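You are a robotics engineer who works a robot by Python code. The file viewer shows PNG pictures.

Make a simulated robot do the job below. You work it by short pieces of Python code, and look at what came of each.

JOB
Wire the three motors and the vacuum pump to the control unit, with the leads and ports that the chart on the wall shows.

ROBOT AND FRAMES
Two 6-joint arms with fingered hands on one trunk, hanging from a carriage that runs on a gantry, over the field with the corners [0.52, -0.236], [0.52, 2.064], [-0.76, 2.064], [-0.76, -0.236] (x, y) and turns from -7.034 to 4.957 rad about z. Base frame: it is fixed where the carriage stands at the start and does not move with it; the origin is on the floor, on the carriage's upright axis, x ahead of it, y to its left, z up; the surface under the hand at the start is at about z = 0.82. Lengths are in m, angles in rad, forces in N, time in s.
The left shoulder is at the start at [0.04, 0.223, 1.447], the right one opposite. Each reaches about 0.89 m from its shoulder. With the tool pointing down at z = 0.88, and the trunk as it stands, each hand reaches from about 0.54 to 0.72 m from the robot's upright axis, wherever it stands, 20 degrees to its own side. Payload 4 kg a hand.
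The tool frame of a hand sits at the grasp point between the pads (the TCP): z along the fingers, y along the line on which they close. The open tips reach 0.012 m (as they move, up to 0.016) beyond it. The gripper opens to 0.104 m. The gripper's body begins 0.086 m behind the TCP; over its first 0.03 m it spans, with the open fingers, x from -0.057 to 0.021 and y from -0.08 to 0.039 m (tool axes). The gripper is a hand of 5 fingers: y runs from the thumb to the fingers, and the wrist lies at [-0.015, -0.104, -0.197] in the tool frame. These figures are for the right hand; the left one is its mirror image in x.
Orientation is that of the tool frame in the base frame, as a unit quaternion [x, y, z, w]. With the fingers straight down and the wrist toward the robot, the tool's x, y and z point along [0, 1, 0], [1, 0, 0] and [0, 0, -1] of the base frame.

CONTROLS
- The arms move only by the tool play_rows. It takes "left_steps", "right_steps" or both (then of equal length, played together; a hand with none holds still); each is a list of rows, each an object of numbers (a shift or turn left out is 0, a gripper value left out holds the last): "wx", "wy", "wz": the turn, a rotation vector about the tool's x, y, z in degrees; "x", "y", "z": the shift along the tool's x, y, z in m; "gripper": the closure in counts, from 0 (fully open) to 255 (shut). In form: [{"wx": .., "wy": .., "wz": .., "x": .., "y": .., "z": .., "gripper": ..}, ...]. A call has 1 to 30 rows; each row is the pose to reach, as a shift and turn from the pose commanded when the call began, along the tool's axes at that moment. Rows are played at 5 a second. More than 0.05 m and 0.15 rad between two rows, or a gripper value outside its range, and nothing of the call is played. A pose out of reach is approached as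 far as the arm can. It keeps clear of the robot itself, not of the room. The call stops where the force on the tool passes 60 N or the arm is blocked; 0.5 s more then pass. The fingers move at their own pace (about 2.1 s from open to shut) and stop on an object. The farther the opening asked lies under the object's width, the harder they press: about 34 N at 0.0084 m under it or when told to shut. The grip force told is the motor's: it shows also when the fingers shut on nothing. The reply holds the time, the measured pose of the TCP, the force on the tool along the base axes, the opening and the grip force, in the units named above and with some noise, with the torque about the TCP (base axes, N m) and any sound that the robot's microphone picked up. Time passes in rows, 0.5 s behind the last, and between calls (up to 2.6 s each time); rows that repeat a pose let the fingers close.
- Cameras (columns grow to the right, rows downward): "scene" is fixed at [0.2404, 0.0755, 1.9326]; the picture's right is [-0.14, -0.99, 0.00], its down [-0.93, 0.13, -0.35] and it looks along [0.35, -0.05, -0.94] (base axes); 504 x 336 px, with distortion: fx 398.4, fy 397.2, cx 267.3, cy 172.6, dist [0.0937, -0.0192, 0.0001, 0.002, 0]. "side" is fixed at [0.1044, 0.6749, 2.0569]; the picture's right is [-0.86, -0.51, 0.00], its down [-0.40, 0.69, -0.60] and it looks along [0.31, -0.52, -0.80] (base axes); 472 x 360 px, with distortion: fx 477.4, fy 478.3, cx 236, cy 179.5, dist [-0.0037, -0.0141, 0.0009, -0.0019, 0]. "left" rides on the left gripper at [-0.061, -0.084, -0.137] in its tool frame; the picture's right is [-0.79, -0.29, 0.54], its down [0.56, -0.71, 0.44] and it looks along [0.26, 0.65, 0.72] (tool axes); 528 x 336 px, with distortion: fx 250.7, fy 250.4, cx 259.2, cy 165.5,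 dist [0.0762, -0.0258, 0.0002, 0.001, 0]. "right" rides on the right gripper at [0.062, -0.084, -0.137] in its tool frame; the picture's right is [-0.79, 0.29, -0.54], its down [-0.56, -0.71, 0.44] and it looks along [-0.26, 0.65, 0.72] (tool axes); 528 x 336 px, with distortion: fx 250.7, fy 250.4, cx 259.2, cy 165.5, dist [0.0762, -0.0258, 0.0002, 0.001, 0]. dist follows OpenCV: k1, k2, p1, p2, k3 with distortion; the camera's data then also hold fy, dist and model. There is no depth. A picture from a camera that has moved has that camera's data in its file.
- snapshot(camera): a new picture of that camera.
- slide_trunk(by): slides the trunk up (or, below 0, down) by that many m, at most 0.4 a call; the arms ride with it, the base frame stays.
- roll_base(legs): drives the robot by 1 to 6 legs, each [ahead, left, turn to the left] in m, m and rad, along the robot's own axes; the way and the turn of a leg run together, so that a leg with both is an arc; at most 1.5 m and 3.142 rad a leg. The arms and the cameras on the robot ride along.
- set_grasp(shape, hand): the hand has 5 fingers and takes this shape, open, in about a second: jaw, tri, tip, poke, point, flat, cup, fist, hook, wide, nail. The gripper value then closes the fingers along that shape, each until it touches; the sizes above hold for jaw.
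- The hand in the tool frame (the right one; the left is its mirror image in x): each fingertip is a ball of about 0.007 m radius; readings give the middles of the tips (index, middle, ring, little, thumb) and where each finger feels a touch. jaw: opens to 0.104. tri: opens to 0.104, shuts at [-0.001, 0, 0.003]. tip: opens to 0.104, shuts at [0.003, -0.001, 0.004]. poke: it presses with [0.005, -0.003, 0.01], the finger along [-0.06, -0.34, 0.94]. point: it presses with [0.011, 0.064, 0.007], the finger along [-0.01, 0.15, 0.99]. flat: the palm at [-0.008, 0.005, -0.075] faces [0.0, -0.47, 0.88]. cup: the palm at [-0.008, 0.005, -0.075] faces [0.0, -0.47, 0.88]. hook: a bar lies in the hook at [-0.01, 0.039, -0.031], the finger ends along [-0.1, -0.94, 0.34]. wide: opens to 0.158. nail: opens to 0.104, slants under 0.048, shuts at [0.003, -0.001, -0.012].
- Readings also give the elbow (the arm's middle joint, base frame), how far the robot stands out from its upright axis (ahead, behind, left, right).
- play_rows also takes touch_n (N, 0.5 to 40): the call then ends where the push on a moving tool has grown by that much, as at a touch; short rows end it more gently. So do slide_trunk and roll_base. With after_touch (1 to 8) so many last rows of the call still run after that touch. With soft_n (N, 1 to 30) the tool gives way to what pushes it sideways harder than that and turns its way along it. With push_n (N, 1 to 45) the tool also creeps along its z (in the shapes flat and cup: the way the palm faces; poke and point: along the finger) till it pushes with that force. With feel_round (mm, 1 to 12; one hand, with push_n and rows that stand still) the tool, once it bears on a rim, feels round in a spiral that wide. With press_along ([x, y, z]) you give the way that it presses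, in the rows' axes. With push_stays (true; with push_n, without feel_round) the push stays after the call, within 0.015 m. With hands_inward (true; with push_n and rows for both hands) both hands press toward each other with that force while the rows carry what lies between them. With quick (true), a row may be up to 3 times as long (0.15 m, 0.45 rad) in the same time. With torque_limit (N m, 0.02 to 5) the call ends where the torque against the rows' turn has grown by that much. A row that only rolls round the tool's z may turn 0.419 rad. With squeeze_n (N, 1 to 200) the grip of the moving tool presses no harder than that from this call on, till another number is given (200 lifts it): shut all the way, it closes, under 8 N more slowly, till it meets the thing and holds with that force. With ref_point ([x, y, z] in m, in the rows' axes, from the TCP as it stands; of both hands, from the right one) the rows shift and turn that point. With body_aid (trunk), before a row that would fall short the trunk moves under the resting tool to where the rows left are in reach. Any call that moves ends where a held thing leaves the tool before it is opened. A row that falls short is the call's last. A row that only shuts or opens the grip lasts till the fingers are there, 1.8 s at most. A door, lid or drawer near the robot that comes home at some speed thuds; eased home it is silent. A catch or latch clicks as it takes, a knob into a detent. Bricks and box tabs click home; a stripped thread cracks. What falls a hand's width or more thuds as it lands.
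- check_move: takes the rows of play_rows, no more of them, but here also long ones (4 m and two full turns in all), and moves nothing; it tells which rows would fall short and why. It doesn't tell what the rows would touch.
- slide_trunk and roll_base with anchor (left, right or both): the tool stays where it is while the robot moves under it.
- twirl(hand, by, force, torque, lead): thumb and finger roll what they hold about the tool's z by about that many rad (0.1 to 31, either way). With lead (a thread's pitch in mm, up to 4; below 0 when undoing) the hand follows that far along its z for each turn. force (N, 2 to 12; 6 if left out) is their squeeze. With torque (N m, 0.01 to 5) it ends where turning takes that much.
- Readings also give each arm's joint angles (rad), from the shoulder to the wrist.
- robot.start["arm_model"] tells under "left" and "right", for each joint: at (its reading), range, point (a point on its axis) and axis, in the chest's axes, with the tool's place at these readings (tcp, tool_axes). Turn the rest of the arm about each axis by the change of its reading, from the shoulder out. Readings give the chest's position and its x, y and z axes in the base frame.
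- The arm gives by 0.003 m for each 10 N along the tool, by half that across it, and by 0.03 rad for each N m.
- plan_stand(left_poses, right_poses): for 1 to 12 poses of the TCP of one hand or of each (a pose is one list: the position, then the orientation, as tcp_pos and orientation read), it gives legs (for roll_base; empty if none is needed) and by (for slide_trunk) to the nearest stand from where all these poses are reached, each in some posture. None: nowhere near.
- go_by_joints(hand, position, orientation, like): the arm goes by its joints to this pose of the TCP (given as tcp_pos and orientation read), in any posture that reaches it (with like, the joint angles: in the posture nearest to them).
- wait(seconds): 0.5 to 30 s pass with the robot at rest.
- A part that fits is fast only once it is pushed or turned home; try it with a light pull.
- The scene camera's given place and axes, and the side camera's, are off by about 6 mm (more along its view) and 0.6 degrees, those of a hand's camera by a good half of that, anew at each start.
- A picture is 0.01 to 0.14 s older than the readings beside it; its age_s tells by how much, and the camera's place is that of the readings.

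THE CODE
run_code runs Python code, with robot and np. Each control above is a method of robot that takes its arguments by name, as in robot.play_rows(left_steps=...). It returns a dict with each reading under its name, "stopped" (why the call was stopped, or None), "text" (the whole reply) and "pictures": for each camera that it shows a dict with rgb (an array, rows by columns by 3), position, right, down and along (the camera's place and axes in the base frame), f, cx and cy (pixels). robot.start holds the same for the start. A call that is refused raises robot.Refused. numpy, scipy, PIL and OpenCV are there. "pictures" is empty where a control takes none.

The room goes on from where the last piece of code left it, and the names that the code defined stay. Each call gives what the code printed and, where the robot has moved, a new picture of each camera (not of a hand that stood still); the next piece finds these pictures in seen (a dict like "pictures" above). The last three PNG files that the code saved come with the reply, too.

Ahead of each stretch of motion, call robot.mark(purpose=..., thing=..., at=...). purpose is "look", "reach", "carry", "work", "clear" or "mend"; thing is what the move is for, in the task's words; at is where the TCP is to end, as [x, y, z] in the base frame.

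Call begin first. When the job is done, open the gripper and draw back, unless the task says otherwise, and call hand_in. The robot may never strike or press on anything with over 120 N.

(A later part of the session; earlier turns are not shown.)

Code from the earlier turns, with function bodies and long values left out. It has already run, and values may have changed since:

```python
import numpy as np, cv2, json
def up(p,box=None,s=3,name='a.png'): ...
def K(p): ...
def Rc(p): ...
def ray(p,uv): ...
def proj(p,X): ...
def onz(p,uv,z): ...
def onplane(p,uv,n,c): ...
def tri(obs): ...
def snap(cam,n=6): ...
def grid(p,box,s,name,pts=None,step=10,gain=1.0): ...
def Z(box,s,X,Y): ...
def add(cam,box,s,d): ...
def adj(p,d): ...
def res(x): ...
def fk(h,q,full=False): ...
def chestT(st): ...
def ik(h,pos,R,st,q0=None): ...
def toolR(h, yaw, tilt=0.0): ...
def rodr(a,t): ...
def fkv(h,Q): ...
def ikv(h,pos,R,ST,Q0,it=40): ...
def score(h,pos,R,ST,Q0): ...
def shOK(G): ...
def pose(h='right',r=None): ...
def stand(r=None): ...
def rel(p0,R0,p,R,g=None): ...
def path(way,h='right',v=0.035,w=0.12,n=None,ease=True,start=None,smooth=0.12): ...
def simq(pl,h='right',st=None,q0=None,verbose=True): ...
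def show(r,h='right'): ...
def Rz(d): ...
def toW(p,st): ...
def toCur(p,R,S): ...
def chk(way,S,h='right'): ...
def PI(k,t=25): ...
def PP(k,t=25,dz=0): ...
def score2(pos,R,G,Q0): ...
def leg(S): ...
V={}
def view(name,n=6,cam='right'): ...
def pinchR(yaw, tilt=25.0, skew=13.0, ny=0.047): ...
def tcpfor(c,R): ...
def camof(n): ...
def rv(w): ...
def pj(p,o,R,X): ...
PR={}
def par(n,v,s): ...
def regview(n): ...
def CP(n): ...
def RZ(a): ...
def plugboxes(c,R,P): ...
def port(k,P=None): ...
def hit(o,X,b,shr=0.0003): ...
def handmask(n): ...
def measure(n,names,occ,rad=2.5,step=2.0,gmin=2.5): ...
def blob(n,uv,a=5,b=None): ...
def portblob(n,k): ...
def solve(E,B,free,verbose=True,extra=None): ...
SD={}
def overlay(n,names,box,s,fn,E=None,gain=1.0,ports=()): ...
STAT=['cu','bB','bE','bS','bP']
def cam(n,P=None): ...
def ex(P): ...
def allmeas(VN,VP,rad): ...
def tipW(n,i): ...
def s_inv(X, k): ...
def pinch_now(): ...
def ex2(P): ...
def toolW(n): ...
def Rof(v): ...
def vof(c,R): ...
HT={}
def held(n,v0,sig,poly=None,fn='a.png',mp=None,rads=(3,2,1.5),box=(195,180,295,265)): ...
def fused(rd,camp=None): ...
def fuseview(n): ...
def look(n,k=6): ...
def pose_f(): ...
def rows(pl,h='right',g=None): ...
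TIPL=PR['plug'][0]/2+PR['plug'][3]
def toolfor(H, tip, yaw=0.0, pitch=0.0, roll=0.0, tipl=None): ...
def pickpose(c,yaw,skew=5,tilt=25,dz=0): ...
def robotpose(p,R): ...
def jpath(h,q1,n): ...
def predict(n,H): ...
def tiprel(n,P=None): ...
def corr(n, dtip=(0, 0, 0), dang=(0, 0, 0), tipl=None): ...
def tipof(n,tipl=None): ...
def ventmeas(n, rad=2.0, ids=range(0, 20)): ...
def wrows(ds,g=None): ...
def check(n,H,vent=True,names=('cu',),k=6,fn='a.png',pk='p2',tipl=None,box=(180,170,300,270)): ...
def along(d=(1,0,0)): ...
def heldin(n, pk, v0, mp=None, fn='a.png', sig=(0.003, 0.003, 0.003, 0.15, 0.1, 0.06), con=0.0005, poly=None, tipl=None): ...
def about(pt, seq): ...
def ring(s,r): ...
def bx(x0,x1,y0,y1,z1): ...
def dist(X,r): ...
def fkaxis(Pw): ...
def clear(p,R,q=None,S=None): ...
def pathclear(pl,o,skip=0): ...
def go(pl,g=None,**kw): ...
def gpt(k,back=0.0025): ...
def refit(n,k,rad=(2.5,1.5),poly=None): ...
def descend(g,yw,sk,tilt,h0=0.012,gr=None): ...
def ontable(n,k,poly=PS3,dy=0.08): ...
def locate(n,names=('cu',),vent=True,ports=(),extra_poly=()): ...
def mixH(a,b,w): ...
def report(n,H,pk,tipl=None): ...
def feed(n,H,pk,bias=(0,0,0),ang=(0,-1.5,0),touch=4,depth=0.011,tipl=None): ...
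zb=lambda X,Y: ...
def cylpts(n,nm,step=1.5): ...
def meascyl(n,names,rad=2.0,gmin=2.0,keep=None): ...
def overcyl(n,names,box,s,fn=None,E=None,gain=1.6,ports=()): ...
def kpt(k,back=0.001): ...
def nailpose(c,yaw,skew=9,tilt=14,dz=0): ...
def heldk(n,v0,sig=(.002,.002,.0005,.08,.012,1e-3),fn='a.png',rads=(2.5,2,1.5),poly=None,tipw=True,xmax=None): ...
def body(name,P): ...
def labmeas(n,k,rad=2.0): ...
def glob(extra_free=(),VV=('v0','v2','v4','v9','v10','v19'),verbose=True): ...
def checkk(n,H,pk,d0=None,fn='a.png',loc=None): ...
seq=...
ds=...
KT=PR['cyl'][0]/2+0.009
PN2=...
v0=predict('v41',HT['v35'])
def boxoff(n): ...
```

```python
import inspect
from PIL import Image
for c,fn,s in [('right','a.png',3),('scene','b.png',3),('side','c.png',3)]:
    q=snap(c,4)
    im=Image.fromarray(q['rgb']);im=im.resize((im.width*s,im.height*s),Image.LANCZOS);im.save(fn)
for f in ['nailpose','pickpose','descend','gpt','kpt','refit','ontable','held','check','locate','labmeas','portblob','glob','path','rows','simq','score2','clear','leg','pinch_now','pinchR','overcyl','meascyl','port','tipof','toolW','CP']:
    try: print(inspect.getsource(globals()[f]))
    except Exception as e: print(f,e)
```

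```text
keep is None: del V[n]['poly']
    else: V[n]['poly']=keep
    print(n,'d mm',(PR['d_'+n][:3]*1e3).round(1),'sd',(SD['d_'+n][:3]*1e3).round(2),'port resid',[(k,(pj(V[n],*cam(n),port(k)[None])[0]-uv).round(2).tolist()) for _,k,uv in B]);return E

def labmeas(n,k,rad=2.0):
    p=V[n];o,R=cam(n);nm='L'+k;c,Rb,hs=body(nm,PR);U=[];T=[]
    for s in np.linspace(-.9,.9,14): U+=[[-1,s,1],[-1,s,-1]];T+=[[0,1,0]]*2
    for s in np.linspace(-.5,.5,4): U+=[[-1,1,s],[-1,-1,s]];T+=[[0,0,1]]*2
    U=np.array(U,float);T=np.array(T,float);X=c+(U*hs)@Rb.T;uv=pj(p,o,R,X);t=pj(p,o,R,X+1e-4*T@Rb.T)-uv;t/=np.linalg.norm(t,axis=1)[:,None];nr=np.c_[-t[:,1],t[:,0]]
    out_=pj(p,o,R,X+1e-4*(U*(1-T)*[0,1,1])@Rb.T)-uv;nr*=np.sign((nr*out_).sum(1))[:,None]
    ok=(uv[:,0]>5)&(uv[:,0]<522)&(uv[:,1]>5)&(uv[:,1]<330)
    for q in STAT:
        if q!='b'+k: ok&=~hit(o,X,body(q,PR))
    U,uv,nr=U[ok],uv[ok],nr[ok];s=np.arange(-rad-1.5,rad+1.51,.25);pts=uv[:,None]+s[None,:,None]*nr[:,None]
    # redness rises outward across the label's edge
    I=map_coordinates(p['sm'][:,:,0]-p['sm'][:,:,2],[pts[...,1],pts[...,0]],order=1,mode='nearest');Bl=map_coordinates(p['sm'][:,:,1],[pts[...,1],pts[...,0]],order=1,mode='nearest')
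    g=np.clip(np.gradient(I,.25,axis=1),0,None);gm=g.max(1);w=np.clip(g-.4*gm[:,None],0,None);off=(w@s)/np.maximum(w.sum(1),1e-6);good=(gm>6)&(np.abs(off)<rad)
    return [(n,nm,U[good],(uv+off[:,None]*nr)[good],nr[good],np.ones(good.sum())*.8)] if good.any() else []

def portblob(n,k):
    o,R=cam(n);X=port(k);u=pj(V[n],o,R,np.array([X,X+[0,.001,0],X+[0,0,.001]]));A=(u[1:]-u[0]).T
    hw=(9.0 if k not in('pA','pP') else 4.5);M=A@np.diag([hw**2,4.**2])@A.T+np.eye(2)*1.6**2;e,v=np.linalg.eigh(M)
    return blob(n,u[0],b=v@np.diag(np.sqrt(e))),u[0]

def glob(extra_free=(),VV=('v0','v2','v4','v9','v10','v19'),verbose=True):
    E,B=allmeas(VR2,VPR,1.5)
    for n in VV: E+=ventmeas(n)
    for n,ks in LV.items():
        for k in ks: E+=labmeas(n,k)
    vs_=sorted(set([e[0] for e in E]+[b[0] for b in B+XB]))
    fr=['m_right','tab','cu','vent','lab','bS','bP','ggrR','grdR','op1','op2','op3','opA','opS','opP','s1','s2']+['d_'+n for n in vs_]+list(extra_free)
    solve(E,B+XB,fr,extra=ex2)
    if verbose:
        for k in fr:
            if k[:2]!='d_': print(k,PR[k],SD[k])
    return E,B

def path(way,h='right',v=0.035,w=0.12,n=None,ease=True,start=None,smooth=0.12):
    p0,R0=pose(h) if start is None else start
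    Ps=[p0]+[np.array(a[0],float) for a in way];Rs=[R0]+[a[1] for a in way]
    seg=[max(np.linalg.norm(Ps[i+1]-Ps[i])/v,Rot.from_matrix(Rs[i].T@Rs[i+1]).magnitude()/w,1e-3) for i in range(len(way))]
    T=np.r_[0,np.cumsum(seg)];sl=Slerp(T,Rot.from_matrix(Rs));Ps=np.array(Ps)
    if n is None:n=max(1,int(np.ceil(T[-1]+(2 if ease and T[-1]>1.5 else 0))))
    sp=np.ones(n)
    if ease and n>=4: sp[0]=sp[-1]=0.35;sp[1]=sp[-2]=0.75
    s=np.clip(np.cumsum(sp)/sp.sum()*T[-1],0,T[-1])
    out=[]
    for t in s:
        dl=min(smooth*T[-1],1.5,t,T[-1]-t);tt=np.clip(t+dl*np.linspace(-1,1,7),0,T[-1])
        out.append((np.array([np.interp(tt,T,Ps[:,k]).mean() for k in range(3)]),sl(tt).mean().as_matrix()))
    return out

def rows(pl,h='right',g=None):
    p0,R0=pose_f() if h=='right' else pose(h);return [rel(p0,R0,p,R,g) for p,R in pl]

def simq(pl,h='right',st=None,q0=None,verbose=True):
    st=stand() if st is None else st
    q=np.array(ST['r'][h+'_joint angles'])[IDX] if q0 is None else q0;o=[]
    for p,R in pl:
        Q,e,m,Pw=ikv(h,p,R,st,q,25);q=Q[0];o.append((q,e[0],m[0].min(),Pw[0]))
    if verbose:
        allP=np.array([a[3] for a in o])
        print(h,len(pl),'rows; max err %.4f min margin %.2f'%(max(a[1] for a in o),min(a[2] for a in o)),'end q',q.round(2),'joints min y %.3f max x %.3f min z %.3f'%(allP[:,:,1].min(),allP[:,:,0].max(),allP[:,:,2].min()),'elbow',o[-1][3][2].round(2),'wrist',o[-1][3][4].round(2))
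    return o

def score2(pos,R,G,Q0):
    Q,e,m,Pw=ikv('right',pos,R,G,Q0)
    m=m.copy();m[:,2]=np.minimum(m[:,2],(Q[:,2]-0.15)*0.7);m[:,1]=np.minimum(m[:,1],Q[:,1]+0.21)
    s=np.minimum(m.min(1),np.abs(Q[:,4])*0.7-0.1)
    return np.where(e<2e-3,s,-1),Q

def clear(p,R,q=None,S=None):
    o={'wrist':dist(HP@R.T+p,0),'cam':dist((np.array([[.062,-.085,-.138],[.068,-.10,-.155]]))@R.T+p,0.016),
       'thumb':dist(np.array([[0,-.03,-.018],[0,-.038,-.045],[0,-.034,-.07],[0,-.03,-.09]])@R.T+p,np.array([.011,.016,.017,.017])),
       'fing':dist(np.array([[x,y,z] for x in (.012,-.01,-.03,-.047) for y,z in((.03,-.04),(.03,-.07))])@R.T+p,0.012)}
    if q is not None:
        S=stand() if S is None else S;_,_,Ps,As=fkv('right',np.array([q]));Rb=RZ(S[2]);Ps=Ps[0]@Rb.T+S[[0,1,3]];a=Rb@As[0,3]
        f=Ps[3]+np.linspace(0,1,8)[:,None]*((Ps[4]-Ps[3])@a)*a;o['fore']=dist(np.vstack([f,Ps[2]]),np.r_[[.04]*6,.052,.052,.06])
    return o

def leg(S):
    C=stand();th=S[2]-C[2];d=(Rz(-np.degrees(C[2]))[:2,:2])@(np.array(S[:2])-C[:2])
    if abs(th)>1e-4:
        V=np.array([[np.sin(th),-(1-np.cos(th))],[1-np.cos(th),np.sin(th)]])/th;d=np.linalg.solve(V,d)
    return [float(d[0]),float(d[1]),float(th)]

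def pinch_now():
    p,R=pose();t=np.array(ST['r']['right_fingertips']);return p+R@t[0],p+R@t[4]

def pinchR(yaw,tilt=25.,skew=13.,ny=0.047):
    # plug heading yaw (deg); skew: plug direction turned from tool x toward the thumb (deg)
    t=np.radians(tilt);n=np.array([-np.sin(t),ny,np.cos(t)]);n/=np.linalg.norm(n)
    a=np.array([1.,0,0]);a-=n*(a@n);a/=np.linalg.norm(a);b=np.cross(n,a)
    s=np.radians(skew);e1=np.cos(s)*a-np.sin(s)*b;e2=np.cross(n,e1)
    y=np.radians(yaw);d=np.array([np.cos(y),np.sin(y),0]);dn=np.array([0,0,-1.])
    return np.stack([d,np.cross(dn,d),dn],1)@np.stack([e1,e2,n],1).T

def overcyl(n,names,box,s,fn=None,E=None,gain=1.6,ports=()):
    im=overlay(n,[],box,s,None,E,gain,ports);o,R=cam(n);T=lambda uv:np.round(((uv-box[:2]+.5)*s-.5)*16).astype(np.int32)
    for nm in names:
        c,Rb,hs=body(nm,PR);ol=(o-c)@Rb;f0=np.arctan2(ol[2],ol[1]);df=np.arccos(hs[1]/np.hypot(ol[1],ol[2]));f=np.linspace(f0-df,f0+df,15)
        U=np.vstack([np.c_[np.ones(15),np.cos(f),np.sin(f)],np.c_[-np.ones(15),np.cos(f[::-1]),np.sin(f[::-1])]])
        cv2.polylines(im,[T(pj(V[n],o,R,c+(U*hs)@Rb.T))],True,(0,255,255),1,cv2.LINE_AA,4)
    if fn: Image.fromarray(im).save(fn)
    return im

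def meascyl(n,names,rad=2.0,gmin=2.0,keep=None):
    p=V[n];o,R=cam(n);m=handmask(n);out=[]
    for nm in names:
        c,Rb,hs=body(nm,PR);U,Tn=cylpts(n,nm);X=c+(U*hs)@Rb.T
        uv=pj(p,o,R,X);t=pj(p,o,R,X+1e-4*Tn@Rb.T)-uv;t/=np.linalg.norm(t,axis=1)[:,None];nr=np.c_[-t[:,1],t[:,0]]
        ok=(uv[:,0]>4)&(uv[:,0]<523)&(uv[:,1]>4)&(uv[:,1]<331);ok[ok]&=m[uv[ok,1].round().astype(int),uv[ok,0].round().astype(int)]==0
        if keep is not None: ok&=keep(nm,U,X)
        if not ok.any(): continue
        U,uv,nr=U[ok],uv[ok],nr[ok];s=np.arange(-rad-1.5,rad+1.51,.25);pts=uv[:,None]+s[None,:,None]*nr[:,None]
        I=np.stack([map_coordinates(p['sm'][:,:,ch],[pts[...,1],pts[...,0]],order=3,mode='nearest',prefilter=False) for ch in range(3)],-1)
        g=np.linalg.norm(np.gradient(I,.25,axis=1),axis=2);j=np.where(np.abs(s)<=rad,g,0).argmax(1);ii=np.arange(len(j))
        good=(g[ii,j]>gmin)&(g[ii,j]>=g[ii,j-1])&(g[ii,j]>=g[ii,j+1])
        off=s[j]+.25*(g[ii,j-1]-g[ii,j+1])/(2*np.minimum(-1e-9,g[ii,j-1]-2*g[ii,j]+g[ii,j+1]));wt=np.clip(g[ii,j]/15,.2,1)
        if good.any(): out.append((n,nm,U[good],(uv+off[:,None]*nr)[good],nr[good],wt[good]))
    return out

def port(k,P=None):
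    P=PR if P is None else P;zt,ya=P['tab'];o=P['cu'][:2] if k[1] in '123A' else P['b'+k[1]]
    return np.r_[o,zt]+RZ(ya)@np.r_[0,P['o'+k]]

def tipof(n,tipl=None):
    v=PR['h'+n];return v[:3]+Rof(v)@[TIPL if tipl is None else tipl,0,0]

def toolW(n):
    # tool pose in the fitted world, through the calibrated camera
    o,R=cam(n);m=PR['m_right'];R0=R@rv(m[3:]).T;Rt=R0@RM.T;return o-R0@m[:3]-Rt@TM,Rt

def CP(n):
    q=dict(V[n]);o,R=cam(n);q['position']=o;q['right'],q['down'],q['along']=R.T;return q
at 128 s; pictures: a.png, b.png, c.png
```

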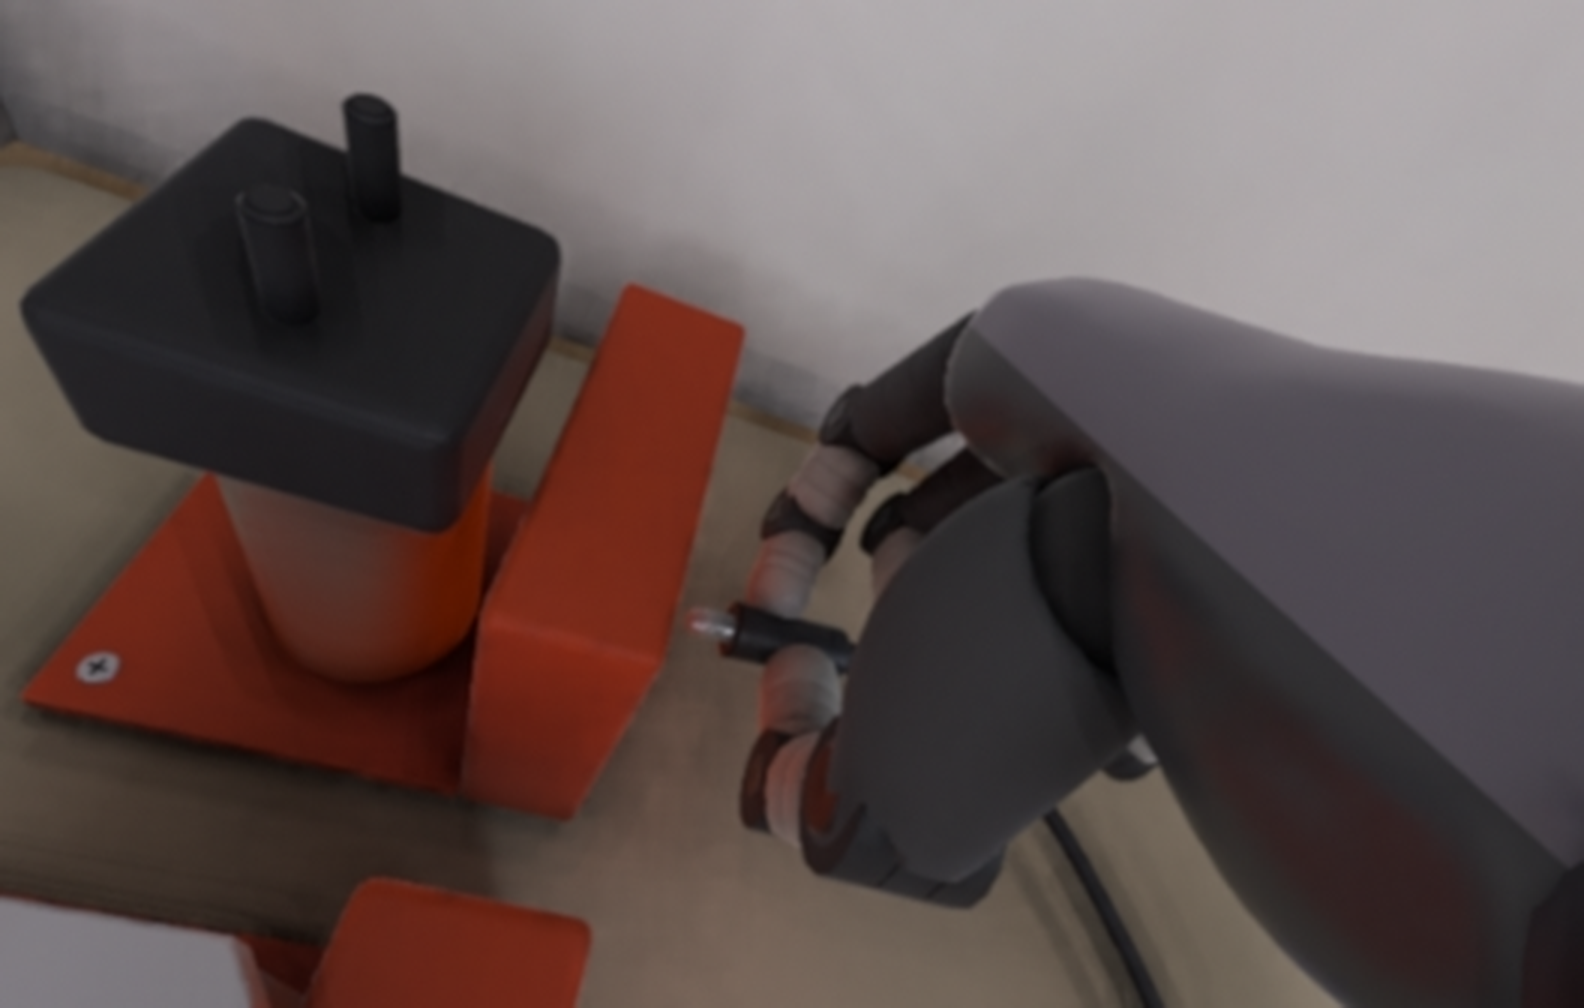

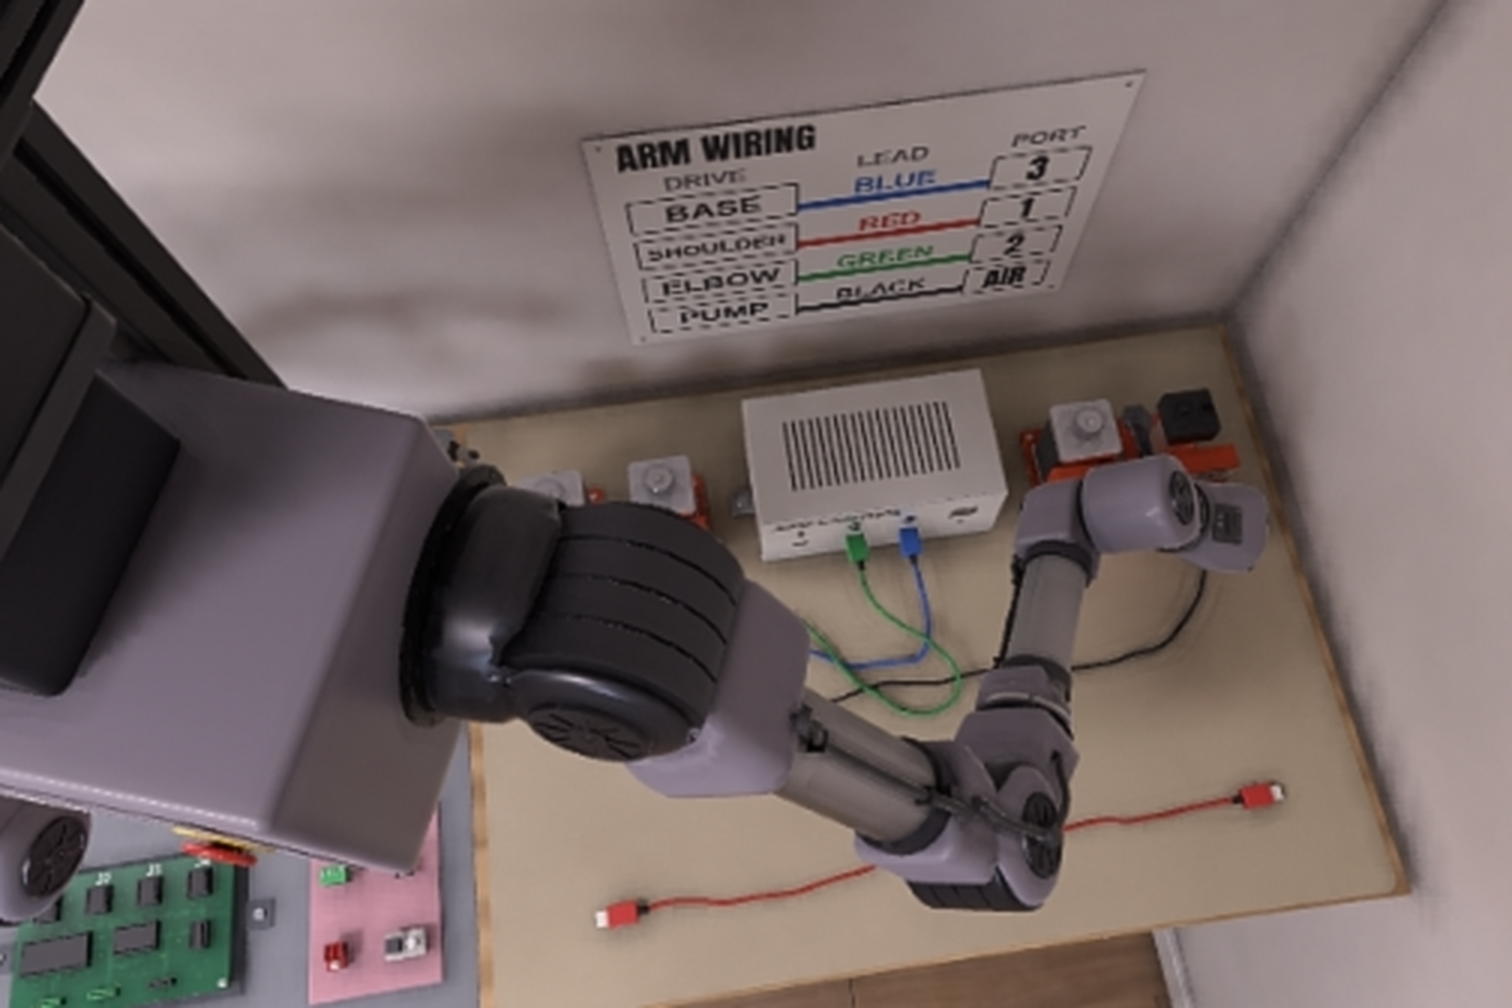

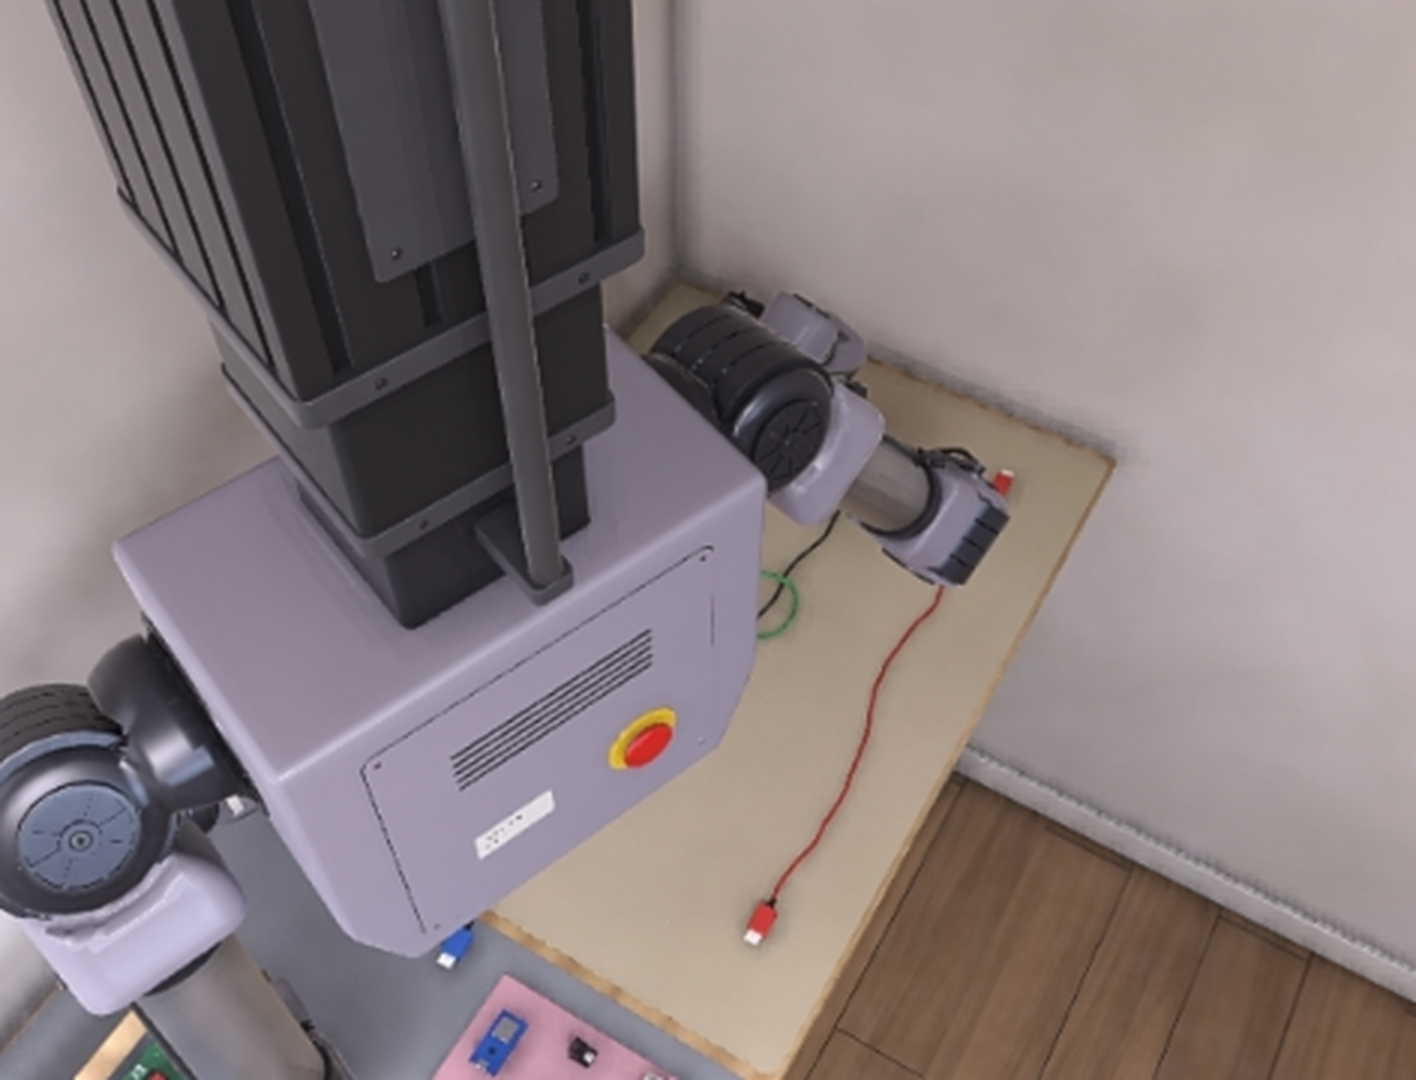

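```python
for k in ['pB','pE','p1','p2','p3','pA','pS','pP']: print(k,port(k).round(4),PR['o'+k],SD.get('o'+k))
print(KT,TIPL,HT['v41'])
print([k for k in PR.keys()])
print(PR['d_v41'],SD['d_v41'])
for n in ['v36','v37','v38','v39','v40','v41']:
    if n in V and 'h'+n in PR:
        print(n,V[n]['rd']['clock'],V[n]['rd']['right_tcp_pos'],V[n]['rd']['right_ft_force'],V[n]['rd']['right_moment'],((tipof(n,KT)-port('pP'))*1e3).round(2),np.degrees(PR['h'+n][3:]).round(1),(tiprel(n)*1e3).round(1).tolist())
import datetime;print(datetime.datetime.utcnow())
```

```text
pB [0.6208 0.2348 0.8599] [0.0003 0.0384] [0.0003 0.0007]
pE [0.6209 0.1354 0.8615] [0.   0.04] [0.005 0.01 ]
p1 [0.6204 0.0136 0.8584] [0.0784 0.0369] [0.0003 0.0004]
p2 [ 0.6204 -0.0388  0.8586] [0.026  0.0371] [0.0002 0.0003]
p3 [ 0.6205 -0.091   0.8588] [-0.0262  0.0373] [0.0002 0.0004]
pA [ 0.6205 -0.1432  0.8589] [-0.0783  0.0374] [0.0003 0.0004]
pS [ 0.62   -0.2646  0.8599] [-0.0001  0.0384] [0.0011 0.0007]
pP [ 0.6201 -0.3648  0.8597] [-0.0006  0.0382] [0.001  0.0006]
0.02175 0.022091192305357908 (array([ 0.0006, -0.0025, -0.0115]), array([[ 0.947 , -0.2185,  0.2356],
       [-0.2245, -0.9745, -0.0013],
       [ 0.2299, -0.0517, -0.9718]]))
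['m_scene', 'm_side', 'm_left', 'm_right', 'd_v0', 'd_v1', 'd_v2', 'd_v3', 'd_v4', 'd_v5', 'd_l0', 'd_l1', 'd_l4', 'tab', 'cu', 'box', 'bB', 'bE', 'bS', 'bP', 'plug', 'ggrR', 'ggrL', 'gblR', 'gblL', 'grdR', 'grdL', 'op1', 'op2', 'op3', 'opA', 'opB', 'opE', 'opS', 'opP', 's1', 's2', 'd_v6', 'd_v7', 'hv7', 'd_v8', 'hv8', 'd_v9', 'hv9', 'd_v10', 'hv10', 'vent', 'd_v11', 'hv11', 'd_v12', 'hv12', 'd_v13', 'hv13', 'd_v14', 'hv14', 'd_v15', 'hv15', 'd_v16', 'd_v17', 'd_v18', 'hv18', 'd_v19', 'hv19', 'd_v20', 'hv20', 'hG2', 'd_v21', 'hv21', 'd_v22', 'hv22', 'd_v23', 'hv23', 'd_v24', 'hv24', 'd_v25', 'hv25', 'cyl', 'kR', 'kL', 'd_v26', 'd_v27', 'd_v28', 'd_v29', 'd_v30', 'd_v31', 'd_v32', 'd_v33', 'hv33', 'd_v34', 'hv34', 'lab', 'd_v35', 'hv35', 'd_v36', 'hv36', 'd_v37', 'hv37', 'd_v38', 'hv38', 'd_v39', 'hv39', 'd_v40', 'hv40', 'd_v41', 'hv41']
Traceback (most recent call last):
  File "code79", line 5, in <module>
    print(PR['d_v41'],SD['d_v41'])
                      ~~^^^^^^^^^
KeyError: 'd_v41'
at 128 s; pictures: none, as the robot has not moved
```

```python
for n in ['v34','v35','v36','v37','v38','v39','v40','v41']:
    if n in V and 'h'+n in PR:
        print(n,V[n]['rd']['clock'],V[n]['rd']['right_tcp_pos'],V[n]['rd']['right_ft_force'],V[n]['rd']['right_moment'],((tipof(n,KT)-port('pP'))*1e3).round(2),np.degrees(PR['h'+n][3:]).round(1),(tiprel(n)*1e3).round(1).tolist(),(PR['d_'+n]*1e3).round(1))
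look('v42',8);PR['d_v42']=PR['d_v41'].copy()
heldk('v42',predict('v42',HT['v41']),poly=PN2)
report('v42',HT['v42'],'pP',KT)
overlay('v42',STAT,(0,0,528,336),3,'b.png',None,1.2,['pP'])
```

```text
v34 113.8 [0.5505, -0.3688, 0.8504] [0.8, 0.5, -0.6] [0.0, 0.03, -0.01] [-44.73  -0.67   1.01] [-0.3  0.  -0.3] [[-0.8, -10.5, 2.0], [-3.8, 8.6, 1.5]] [ 0.1  0.4 -0.1  0.8  0.2 -1. ]
v35 115.4 [0.5876, -0.3676, 0.8483] [0.0, 0.0, -0.3] [-0.04, -0.04, -0.01] [-8.1  -1.06  0.67] [-2.8 -0.1 -0.3] [[-0.7, -10.1, 2.0], [-4.5, 8.8, 1.4]] [ 0.   0.2 -0.   0.4  0.1 -0.5]
v36 118.7 [0.5976, -0.3677, 0.8468] [-2.7, 0.1, 0.3] [0.0, -0.05, -0.02] [ 2.14 -0.14 -1.56] [-0.  -0.6  0.2] [[-0.7, -10.1, 2.0], [-4.3, 9.1, 1.5]] [ 0.   0.2 -0.   0.4  0.1 -0.5]
v37 120.1 [0.5988, -0.368, 0.8459] [-7.3, -0.5, -0.1] [0.02, -0.12, -0.02] [ 4.01  0.04 -1.66] [-0.2 -0.5  0.2] [[-0.7, -10.1, 2.0], [-5.9, 8.7, 1.4]] [ 0.   0.2 -0.   0.4  0.1 -0.5]
v38 122.2 [0.6004, -0.369, 0.848] [-12.7, -1.2, 0.8] [0.01, -0.17, -0.05] [ 6.22 -0.43 -1.1 ] [-0.3 -0.3  0.3] [[-0.7, -10.1, 2.0], [-6.9, 8.6, 1.2]] [ 0.   0.2 -0.   0.4  0.1 -0.5]
v39 124.1 [0.6016, -0.3689, 0.8458] [-17.5, -0.5, 1.8] [0.03, -0.17, 0.01] [ 7.23 -0.8  -1.53] [-1.7 -1.4  0.2] [[-0.7, -10.1, 2.0], [-6.5, 7.9, 2.1]] [ 0.   0.2 -0.   0.4  0.1 -0.5]
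v40 126.1 [0.6079, -0.3719, 0.848] [-20.7, -4.2, 0.1] [0.06, -0.22, -0.09] [13.13 -3.4  -0.94] [-2.   0.3  0.1] [[-1.5, -10.8, 2.3], [-12.4, 6.9, 2.7]] [ 0.   0.2 -0.   0.4  0.1 -0.5]
v41 128.0 [0.5921, -0.3653, 0.8504] [0.5, 0.3, 0.0] [-0.01, -0.04, 0.02] [-7.78  3.98  1.58] [ 2.7 -0.4  0.1] [[4.5, -10.7, 1.7], [-2.7, 8.0, 1.2]] [ 0.   0.2 -0.   0.4  0.1 -0.5]
v42 centre [ 0.5906 -0.3619  0.8612] yaw,pitch [ 1.6 -0.4] sd [0.27 0.29 0.49] [0.7 0.7] in tool [ 0.0005 -0.0024 -0.0116] [ 0.951  -0.2055  0.2311] tips [[4.8, -10.5, 1.7], [-2.7, 8.0, 1.2]]
v42 tip-port mm [-7.85  3.5   1.62] ypr [ 1.6 -0.4  0.1]
at 128 s; pictures: a.png, b.png
```

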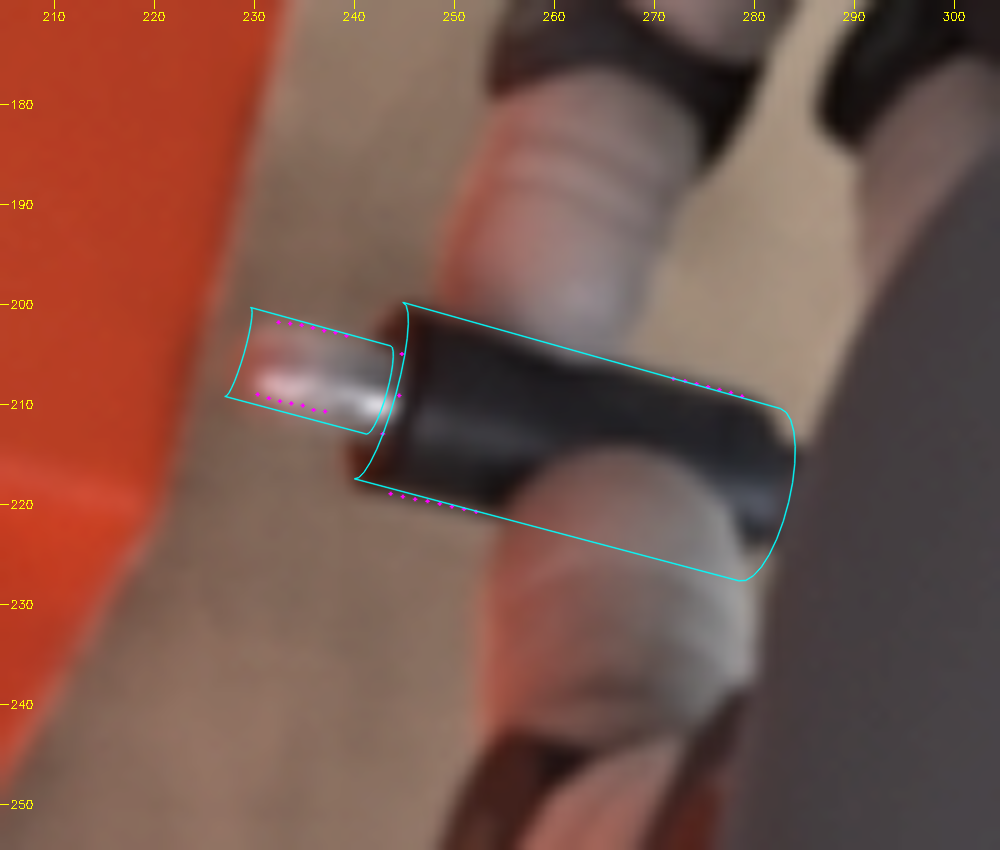

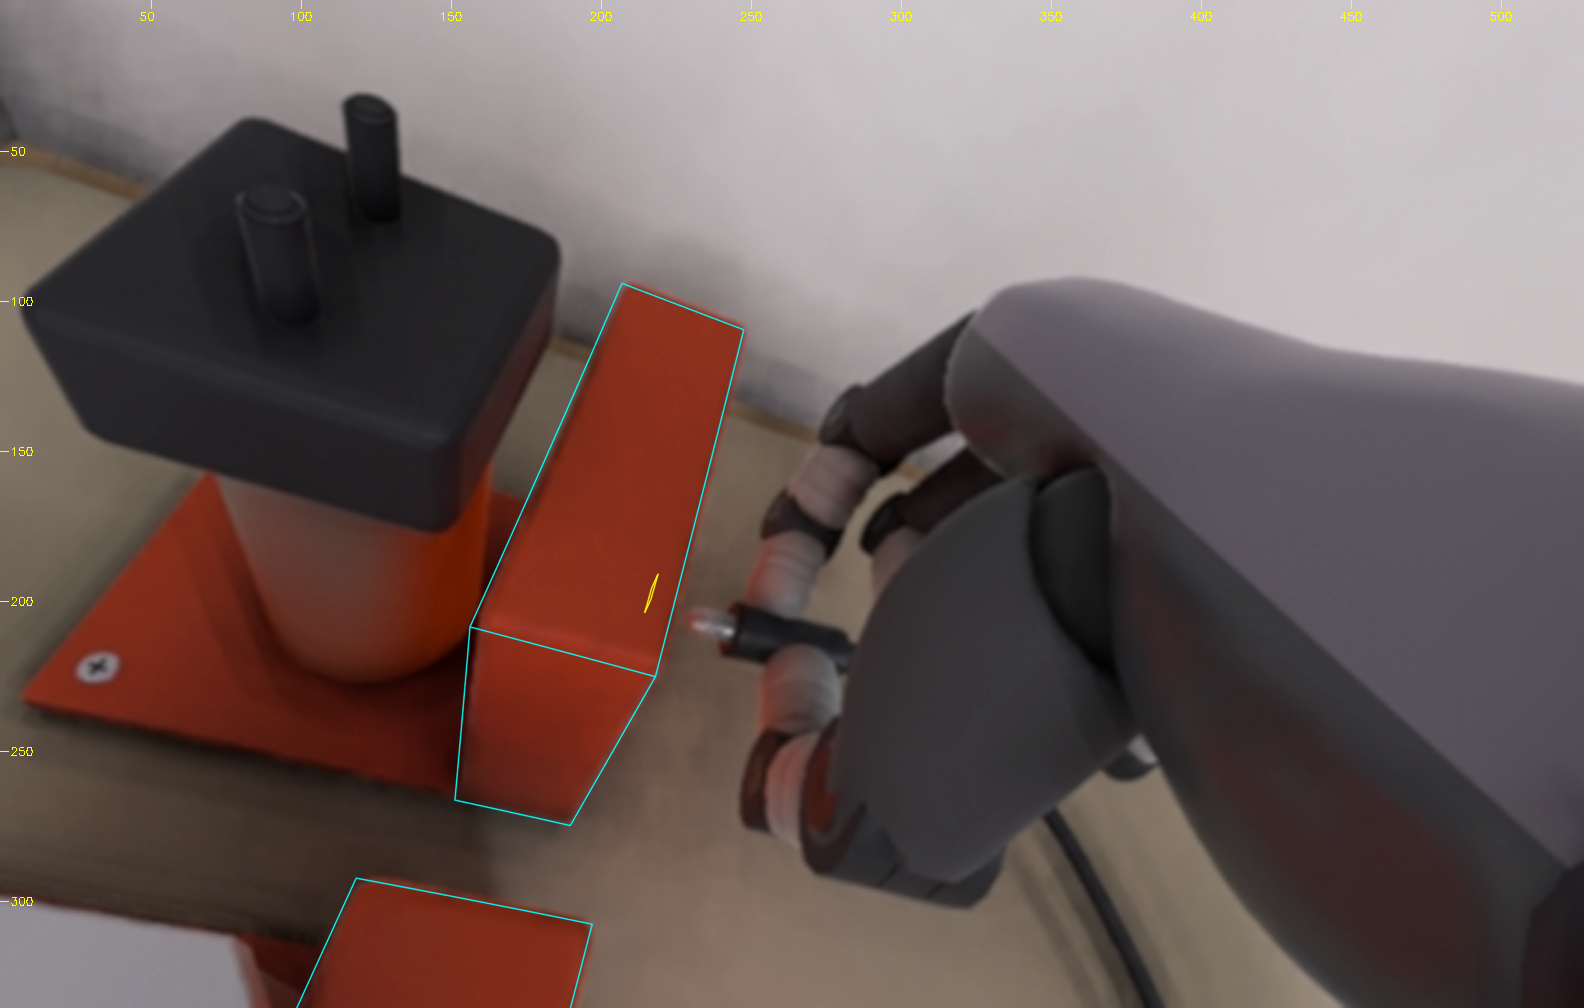

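```python
ims=[]
for n in ['v35','v36','v37','v38','v39','v40']:
    ims.append(overcyl(n,['y'+n,'Y'+n],(200,175,290,235),8,None,gain=1.8,ports=['pP']))
Image.fromarray(np.vstack([np.hstack(ims[:2]),np.hstack(ims[2:4]),np.hstack(ims[4:])])).save('a.png')
# views that see the pump port and AIR port
best=[]
for n in V:
    try:
        o,R=cam(n)
    except Exception as e: continue
    for k in ('pP','pA'):
        X=port(k);d=X-o
        if d[0]<=0.01: continue
        if (d@R[:,2])<0.05: continue
        uv=pj(V[n],o,R,X[None])[0]
        if 5<uv[0]<523 and 5<uv[1]<330: best.append((k,n,round(float(np.linalg.norm(d)),3),round(float(d[0]/np.linalg.norm(d)),2),uv.round(0).tolist()))
for b in sorted(best,key=lambda b:(b[0],b[2]**2/b[3]))[:60]: print(b)
```

```text
('pA', 'v19', 0.212, 0.27, [183.0, 140.0])
('pA', 'v9', 0.248, 0.28, [202.0, 101.0])
('pA', 'v2', 0.411, 0.51, [117.0, 203.0])
('pA', 'v20', 0.206, 0.12, [209.0, 148.0])
('pA', 'v0', 0.522, 0.47, [118.0, 149.0])
('pA', 'v10', 0.239, 0.08, [233.0, 111.0])
('pA', 'v15', 0.238, 0.06, [243.0, 111.0])
('pA', 'v11', 0.238, 0.05, [239.0, 109.0])
('pA', 'v14', 0.238, 0.05, [246.0, 112.0])
('pA', 'l1', 0.777, 0.48, [175.0, 52.0])
('pA', 'sc0', 1.159, 0.32, [320.0, 173.0])
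('pA', 'sc1', 1.159, 0.32, [320.0, 173.0])
('pA', 'sd0', 1.536, 0.33, [225.0, 163.0])
('pA', 'sd1', 1.536, 0.33, [225.0, 163.0])
('pP', 'v34', 0.157, 0.18, [142.0, 183.0])
('pP', 'v1', 0.472, 0.68, [57.0, 171.0])
('pP', 'v0', 0.526, 0.46, [221.0, 213.0])
('pP', 'v2', 0.516, 0.4, [205.0, 119.0])
('pP', 'v19', 0.39, 0.14, [240.0, 22.0])
('pP', 'v9', 0.434, 0.16, [258.0, 8.0])
('pP', 'v8', 0.293, 0.07, [90.0, 125.0])
('pP', 'l1', 0.966, 0.39, [183.0, 8.0])
('pP', 'v20', 0.387, 0.06, [248.0, 26.0])
('pP', 'sc0', 1.219, 0.31, [396.0, 162.0])
('pP', 'sc1', 1.219, 0.31, [396.0, 162.0])
('pP', 'sd0', 1.664, 0.31, [259.0, 120.0])
('pP', 'sd1', 1.664, 0.31, [259.0, 120.0])
at 128 s; pictures: a.png
```

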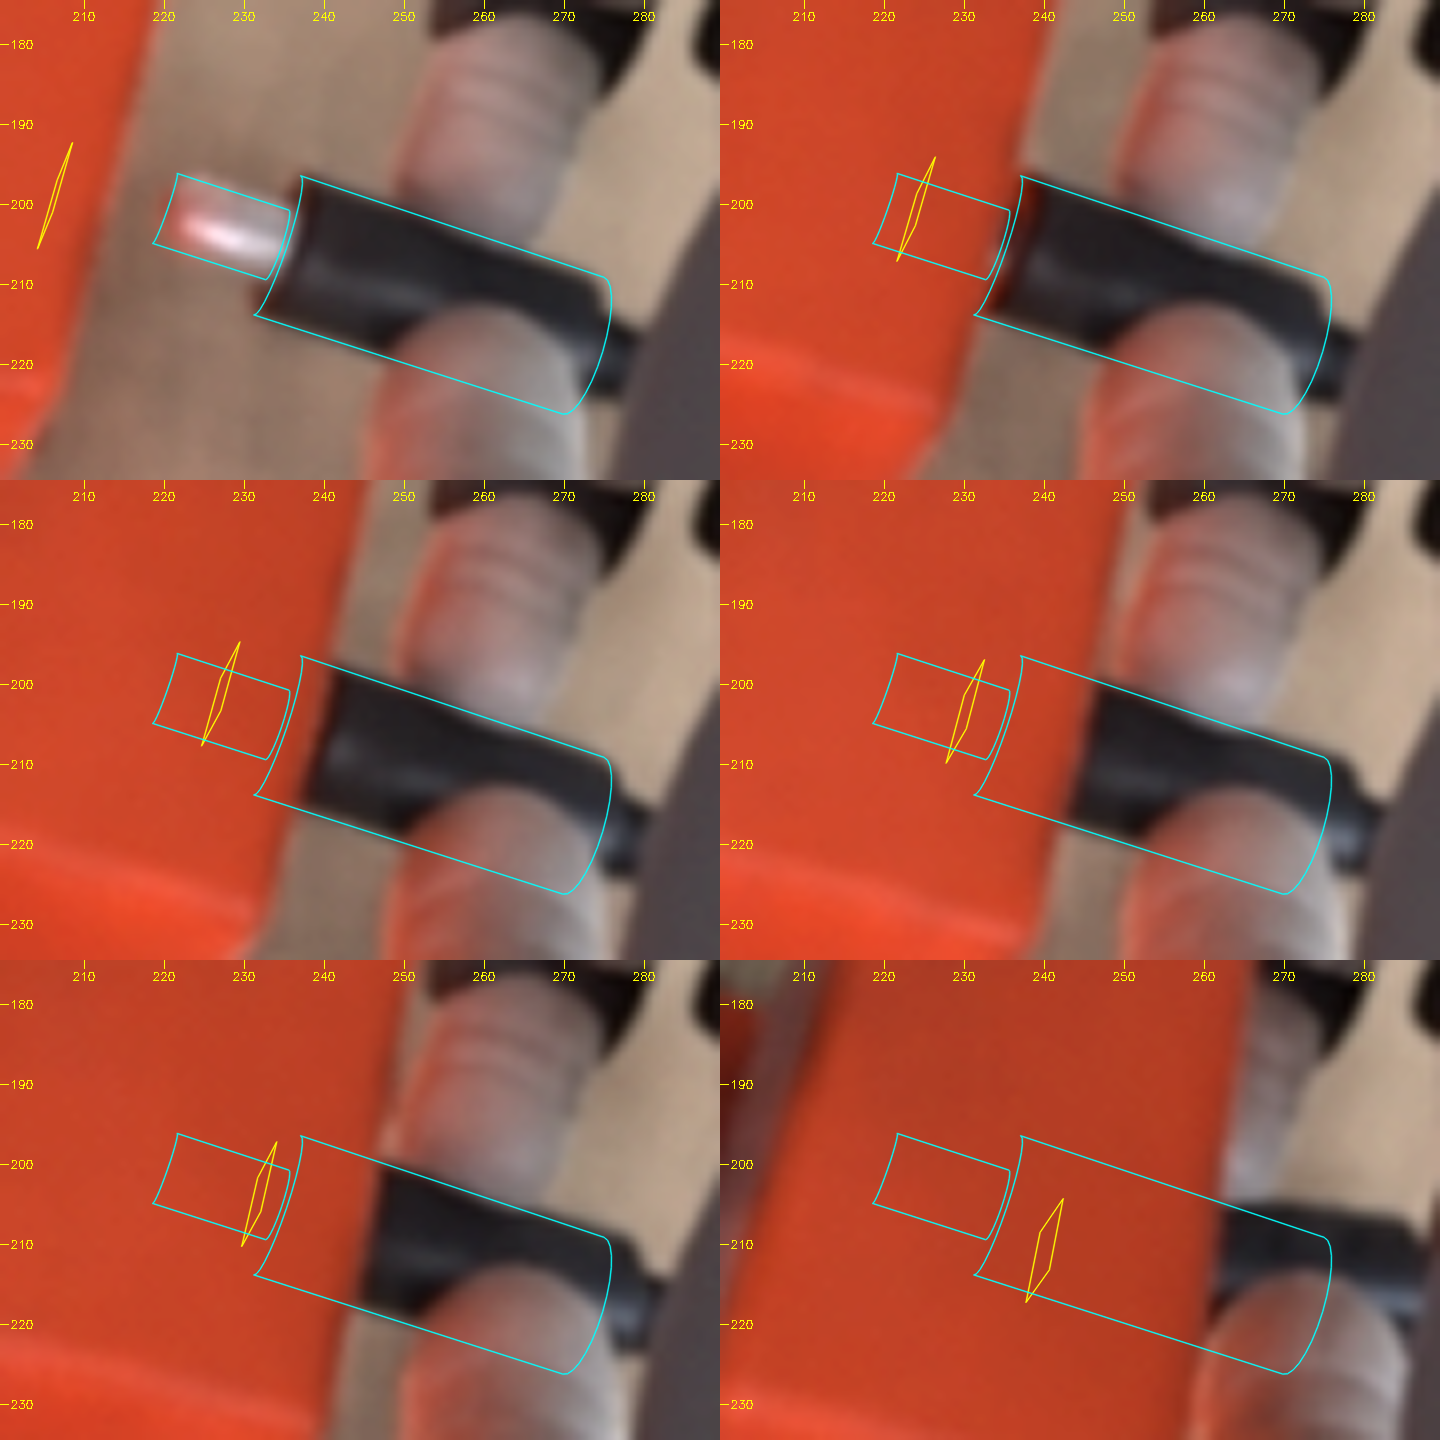

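```python
def crop(n,uv,h=20,s=12,gain=1.5,gam=1.0):
    u,v=int(round(uv[0])),int(round(uv[1]));im=V[n].get('f32',V[n]['rgb']).astype(np.float32)
    im=cv2.copyMakeBorder(im,h,h,h,h,cv2.BORDER_CONSTANT)[v:v+2*h,u:u+2*h]
    im=cv2.resize(im,None,fx=s,fy=s,interpolation=cv2.INTER_CUBIC);return np.clip(255*(np.clip(im*gain,0,None)/255)**gam,0,255).astype(np.uint8)
L=[('v34','pP'),('v1','pP'),('v0','pP'),('v19','pA'),('v9','pA'),('v2','pA')]
ims=[crop(n,pj(V[n],*cam(n),port(k)[None])[0],gam=.7) for n,k in L]
Image.fromarray(np.vstack([np.hstack(ims[:3]),np.hstack(ims[3:])])).save('a.png')
```

```text
at 128 s; pictures: a.png
```

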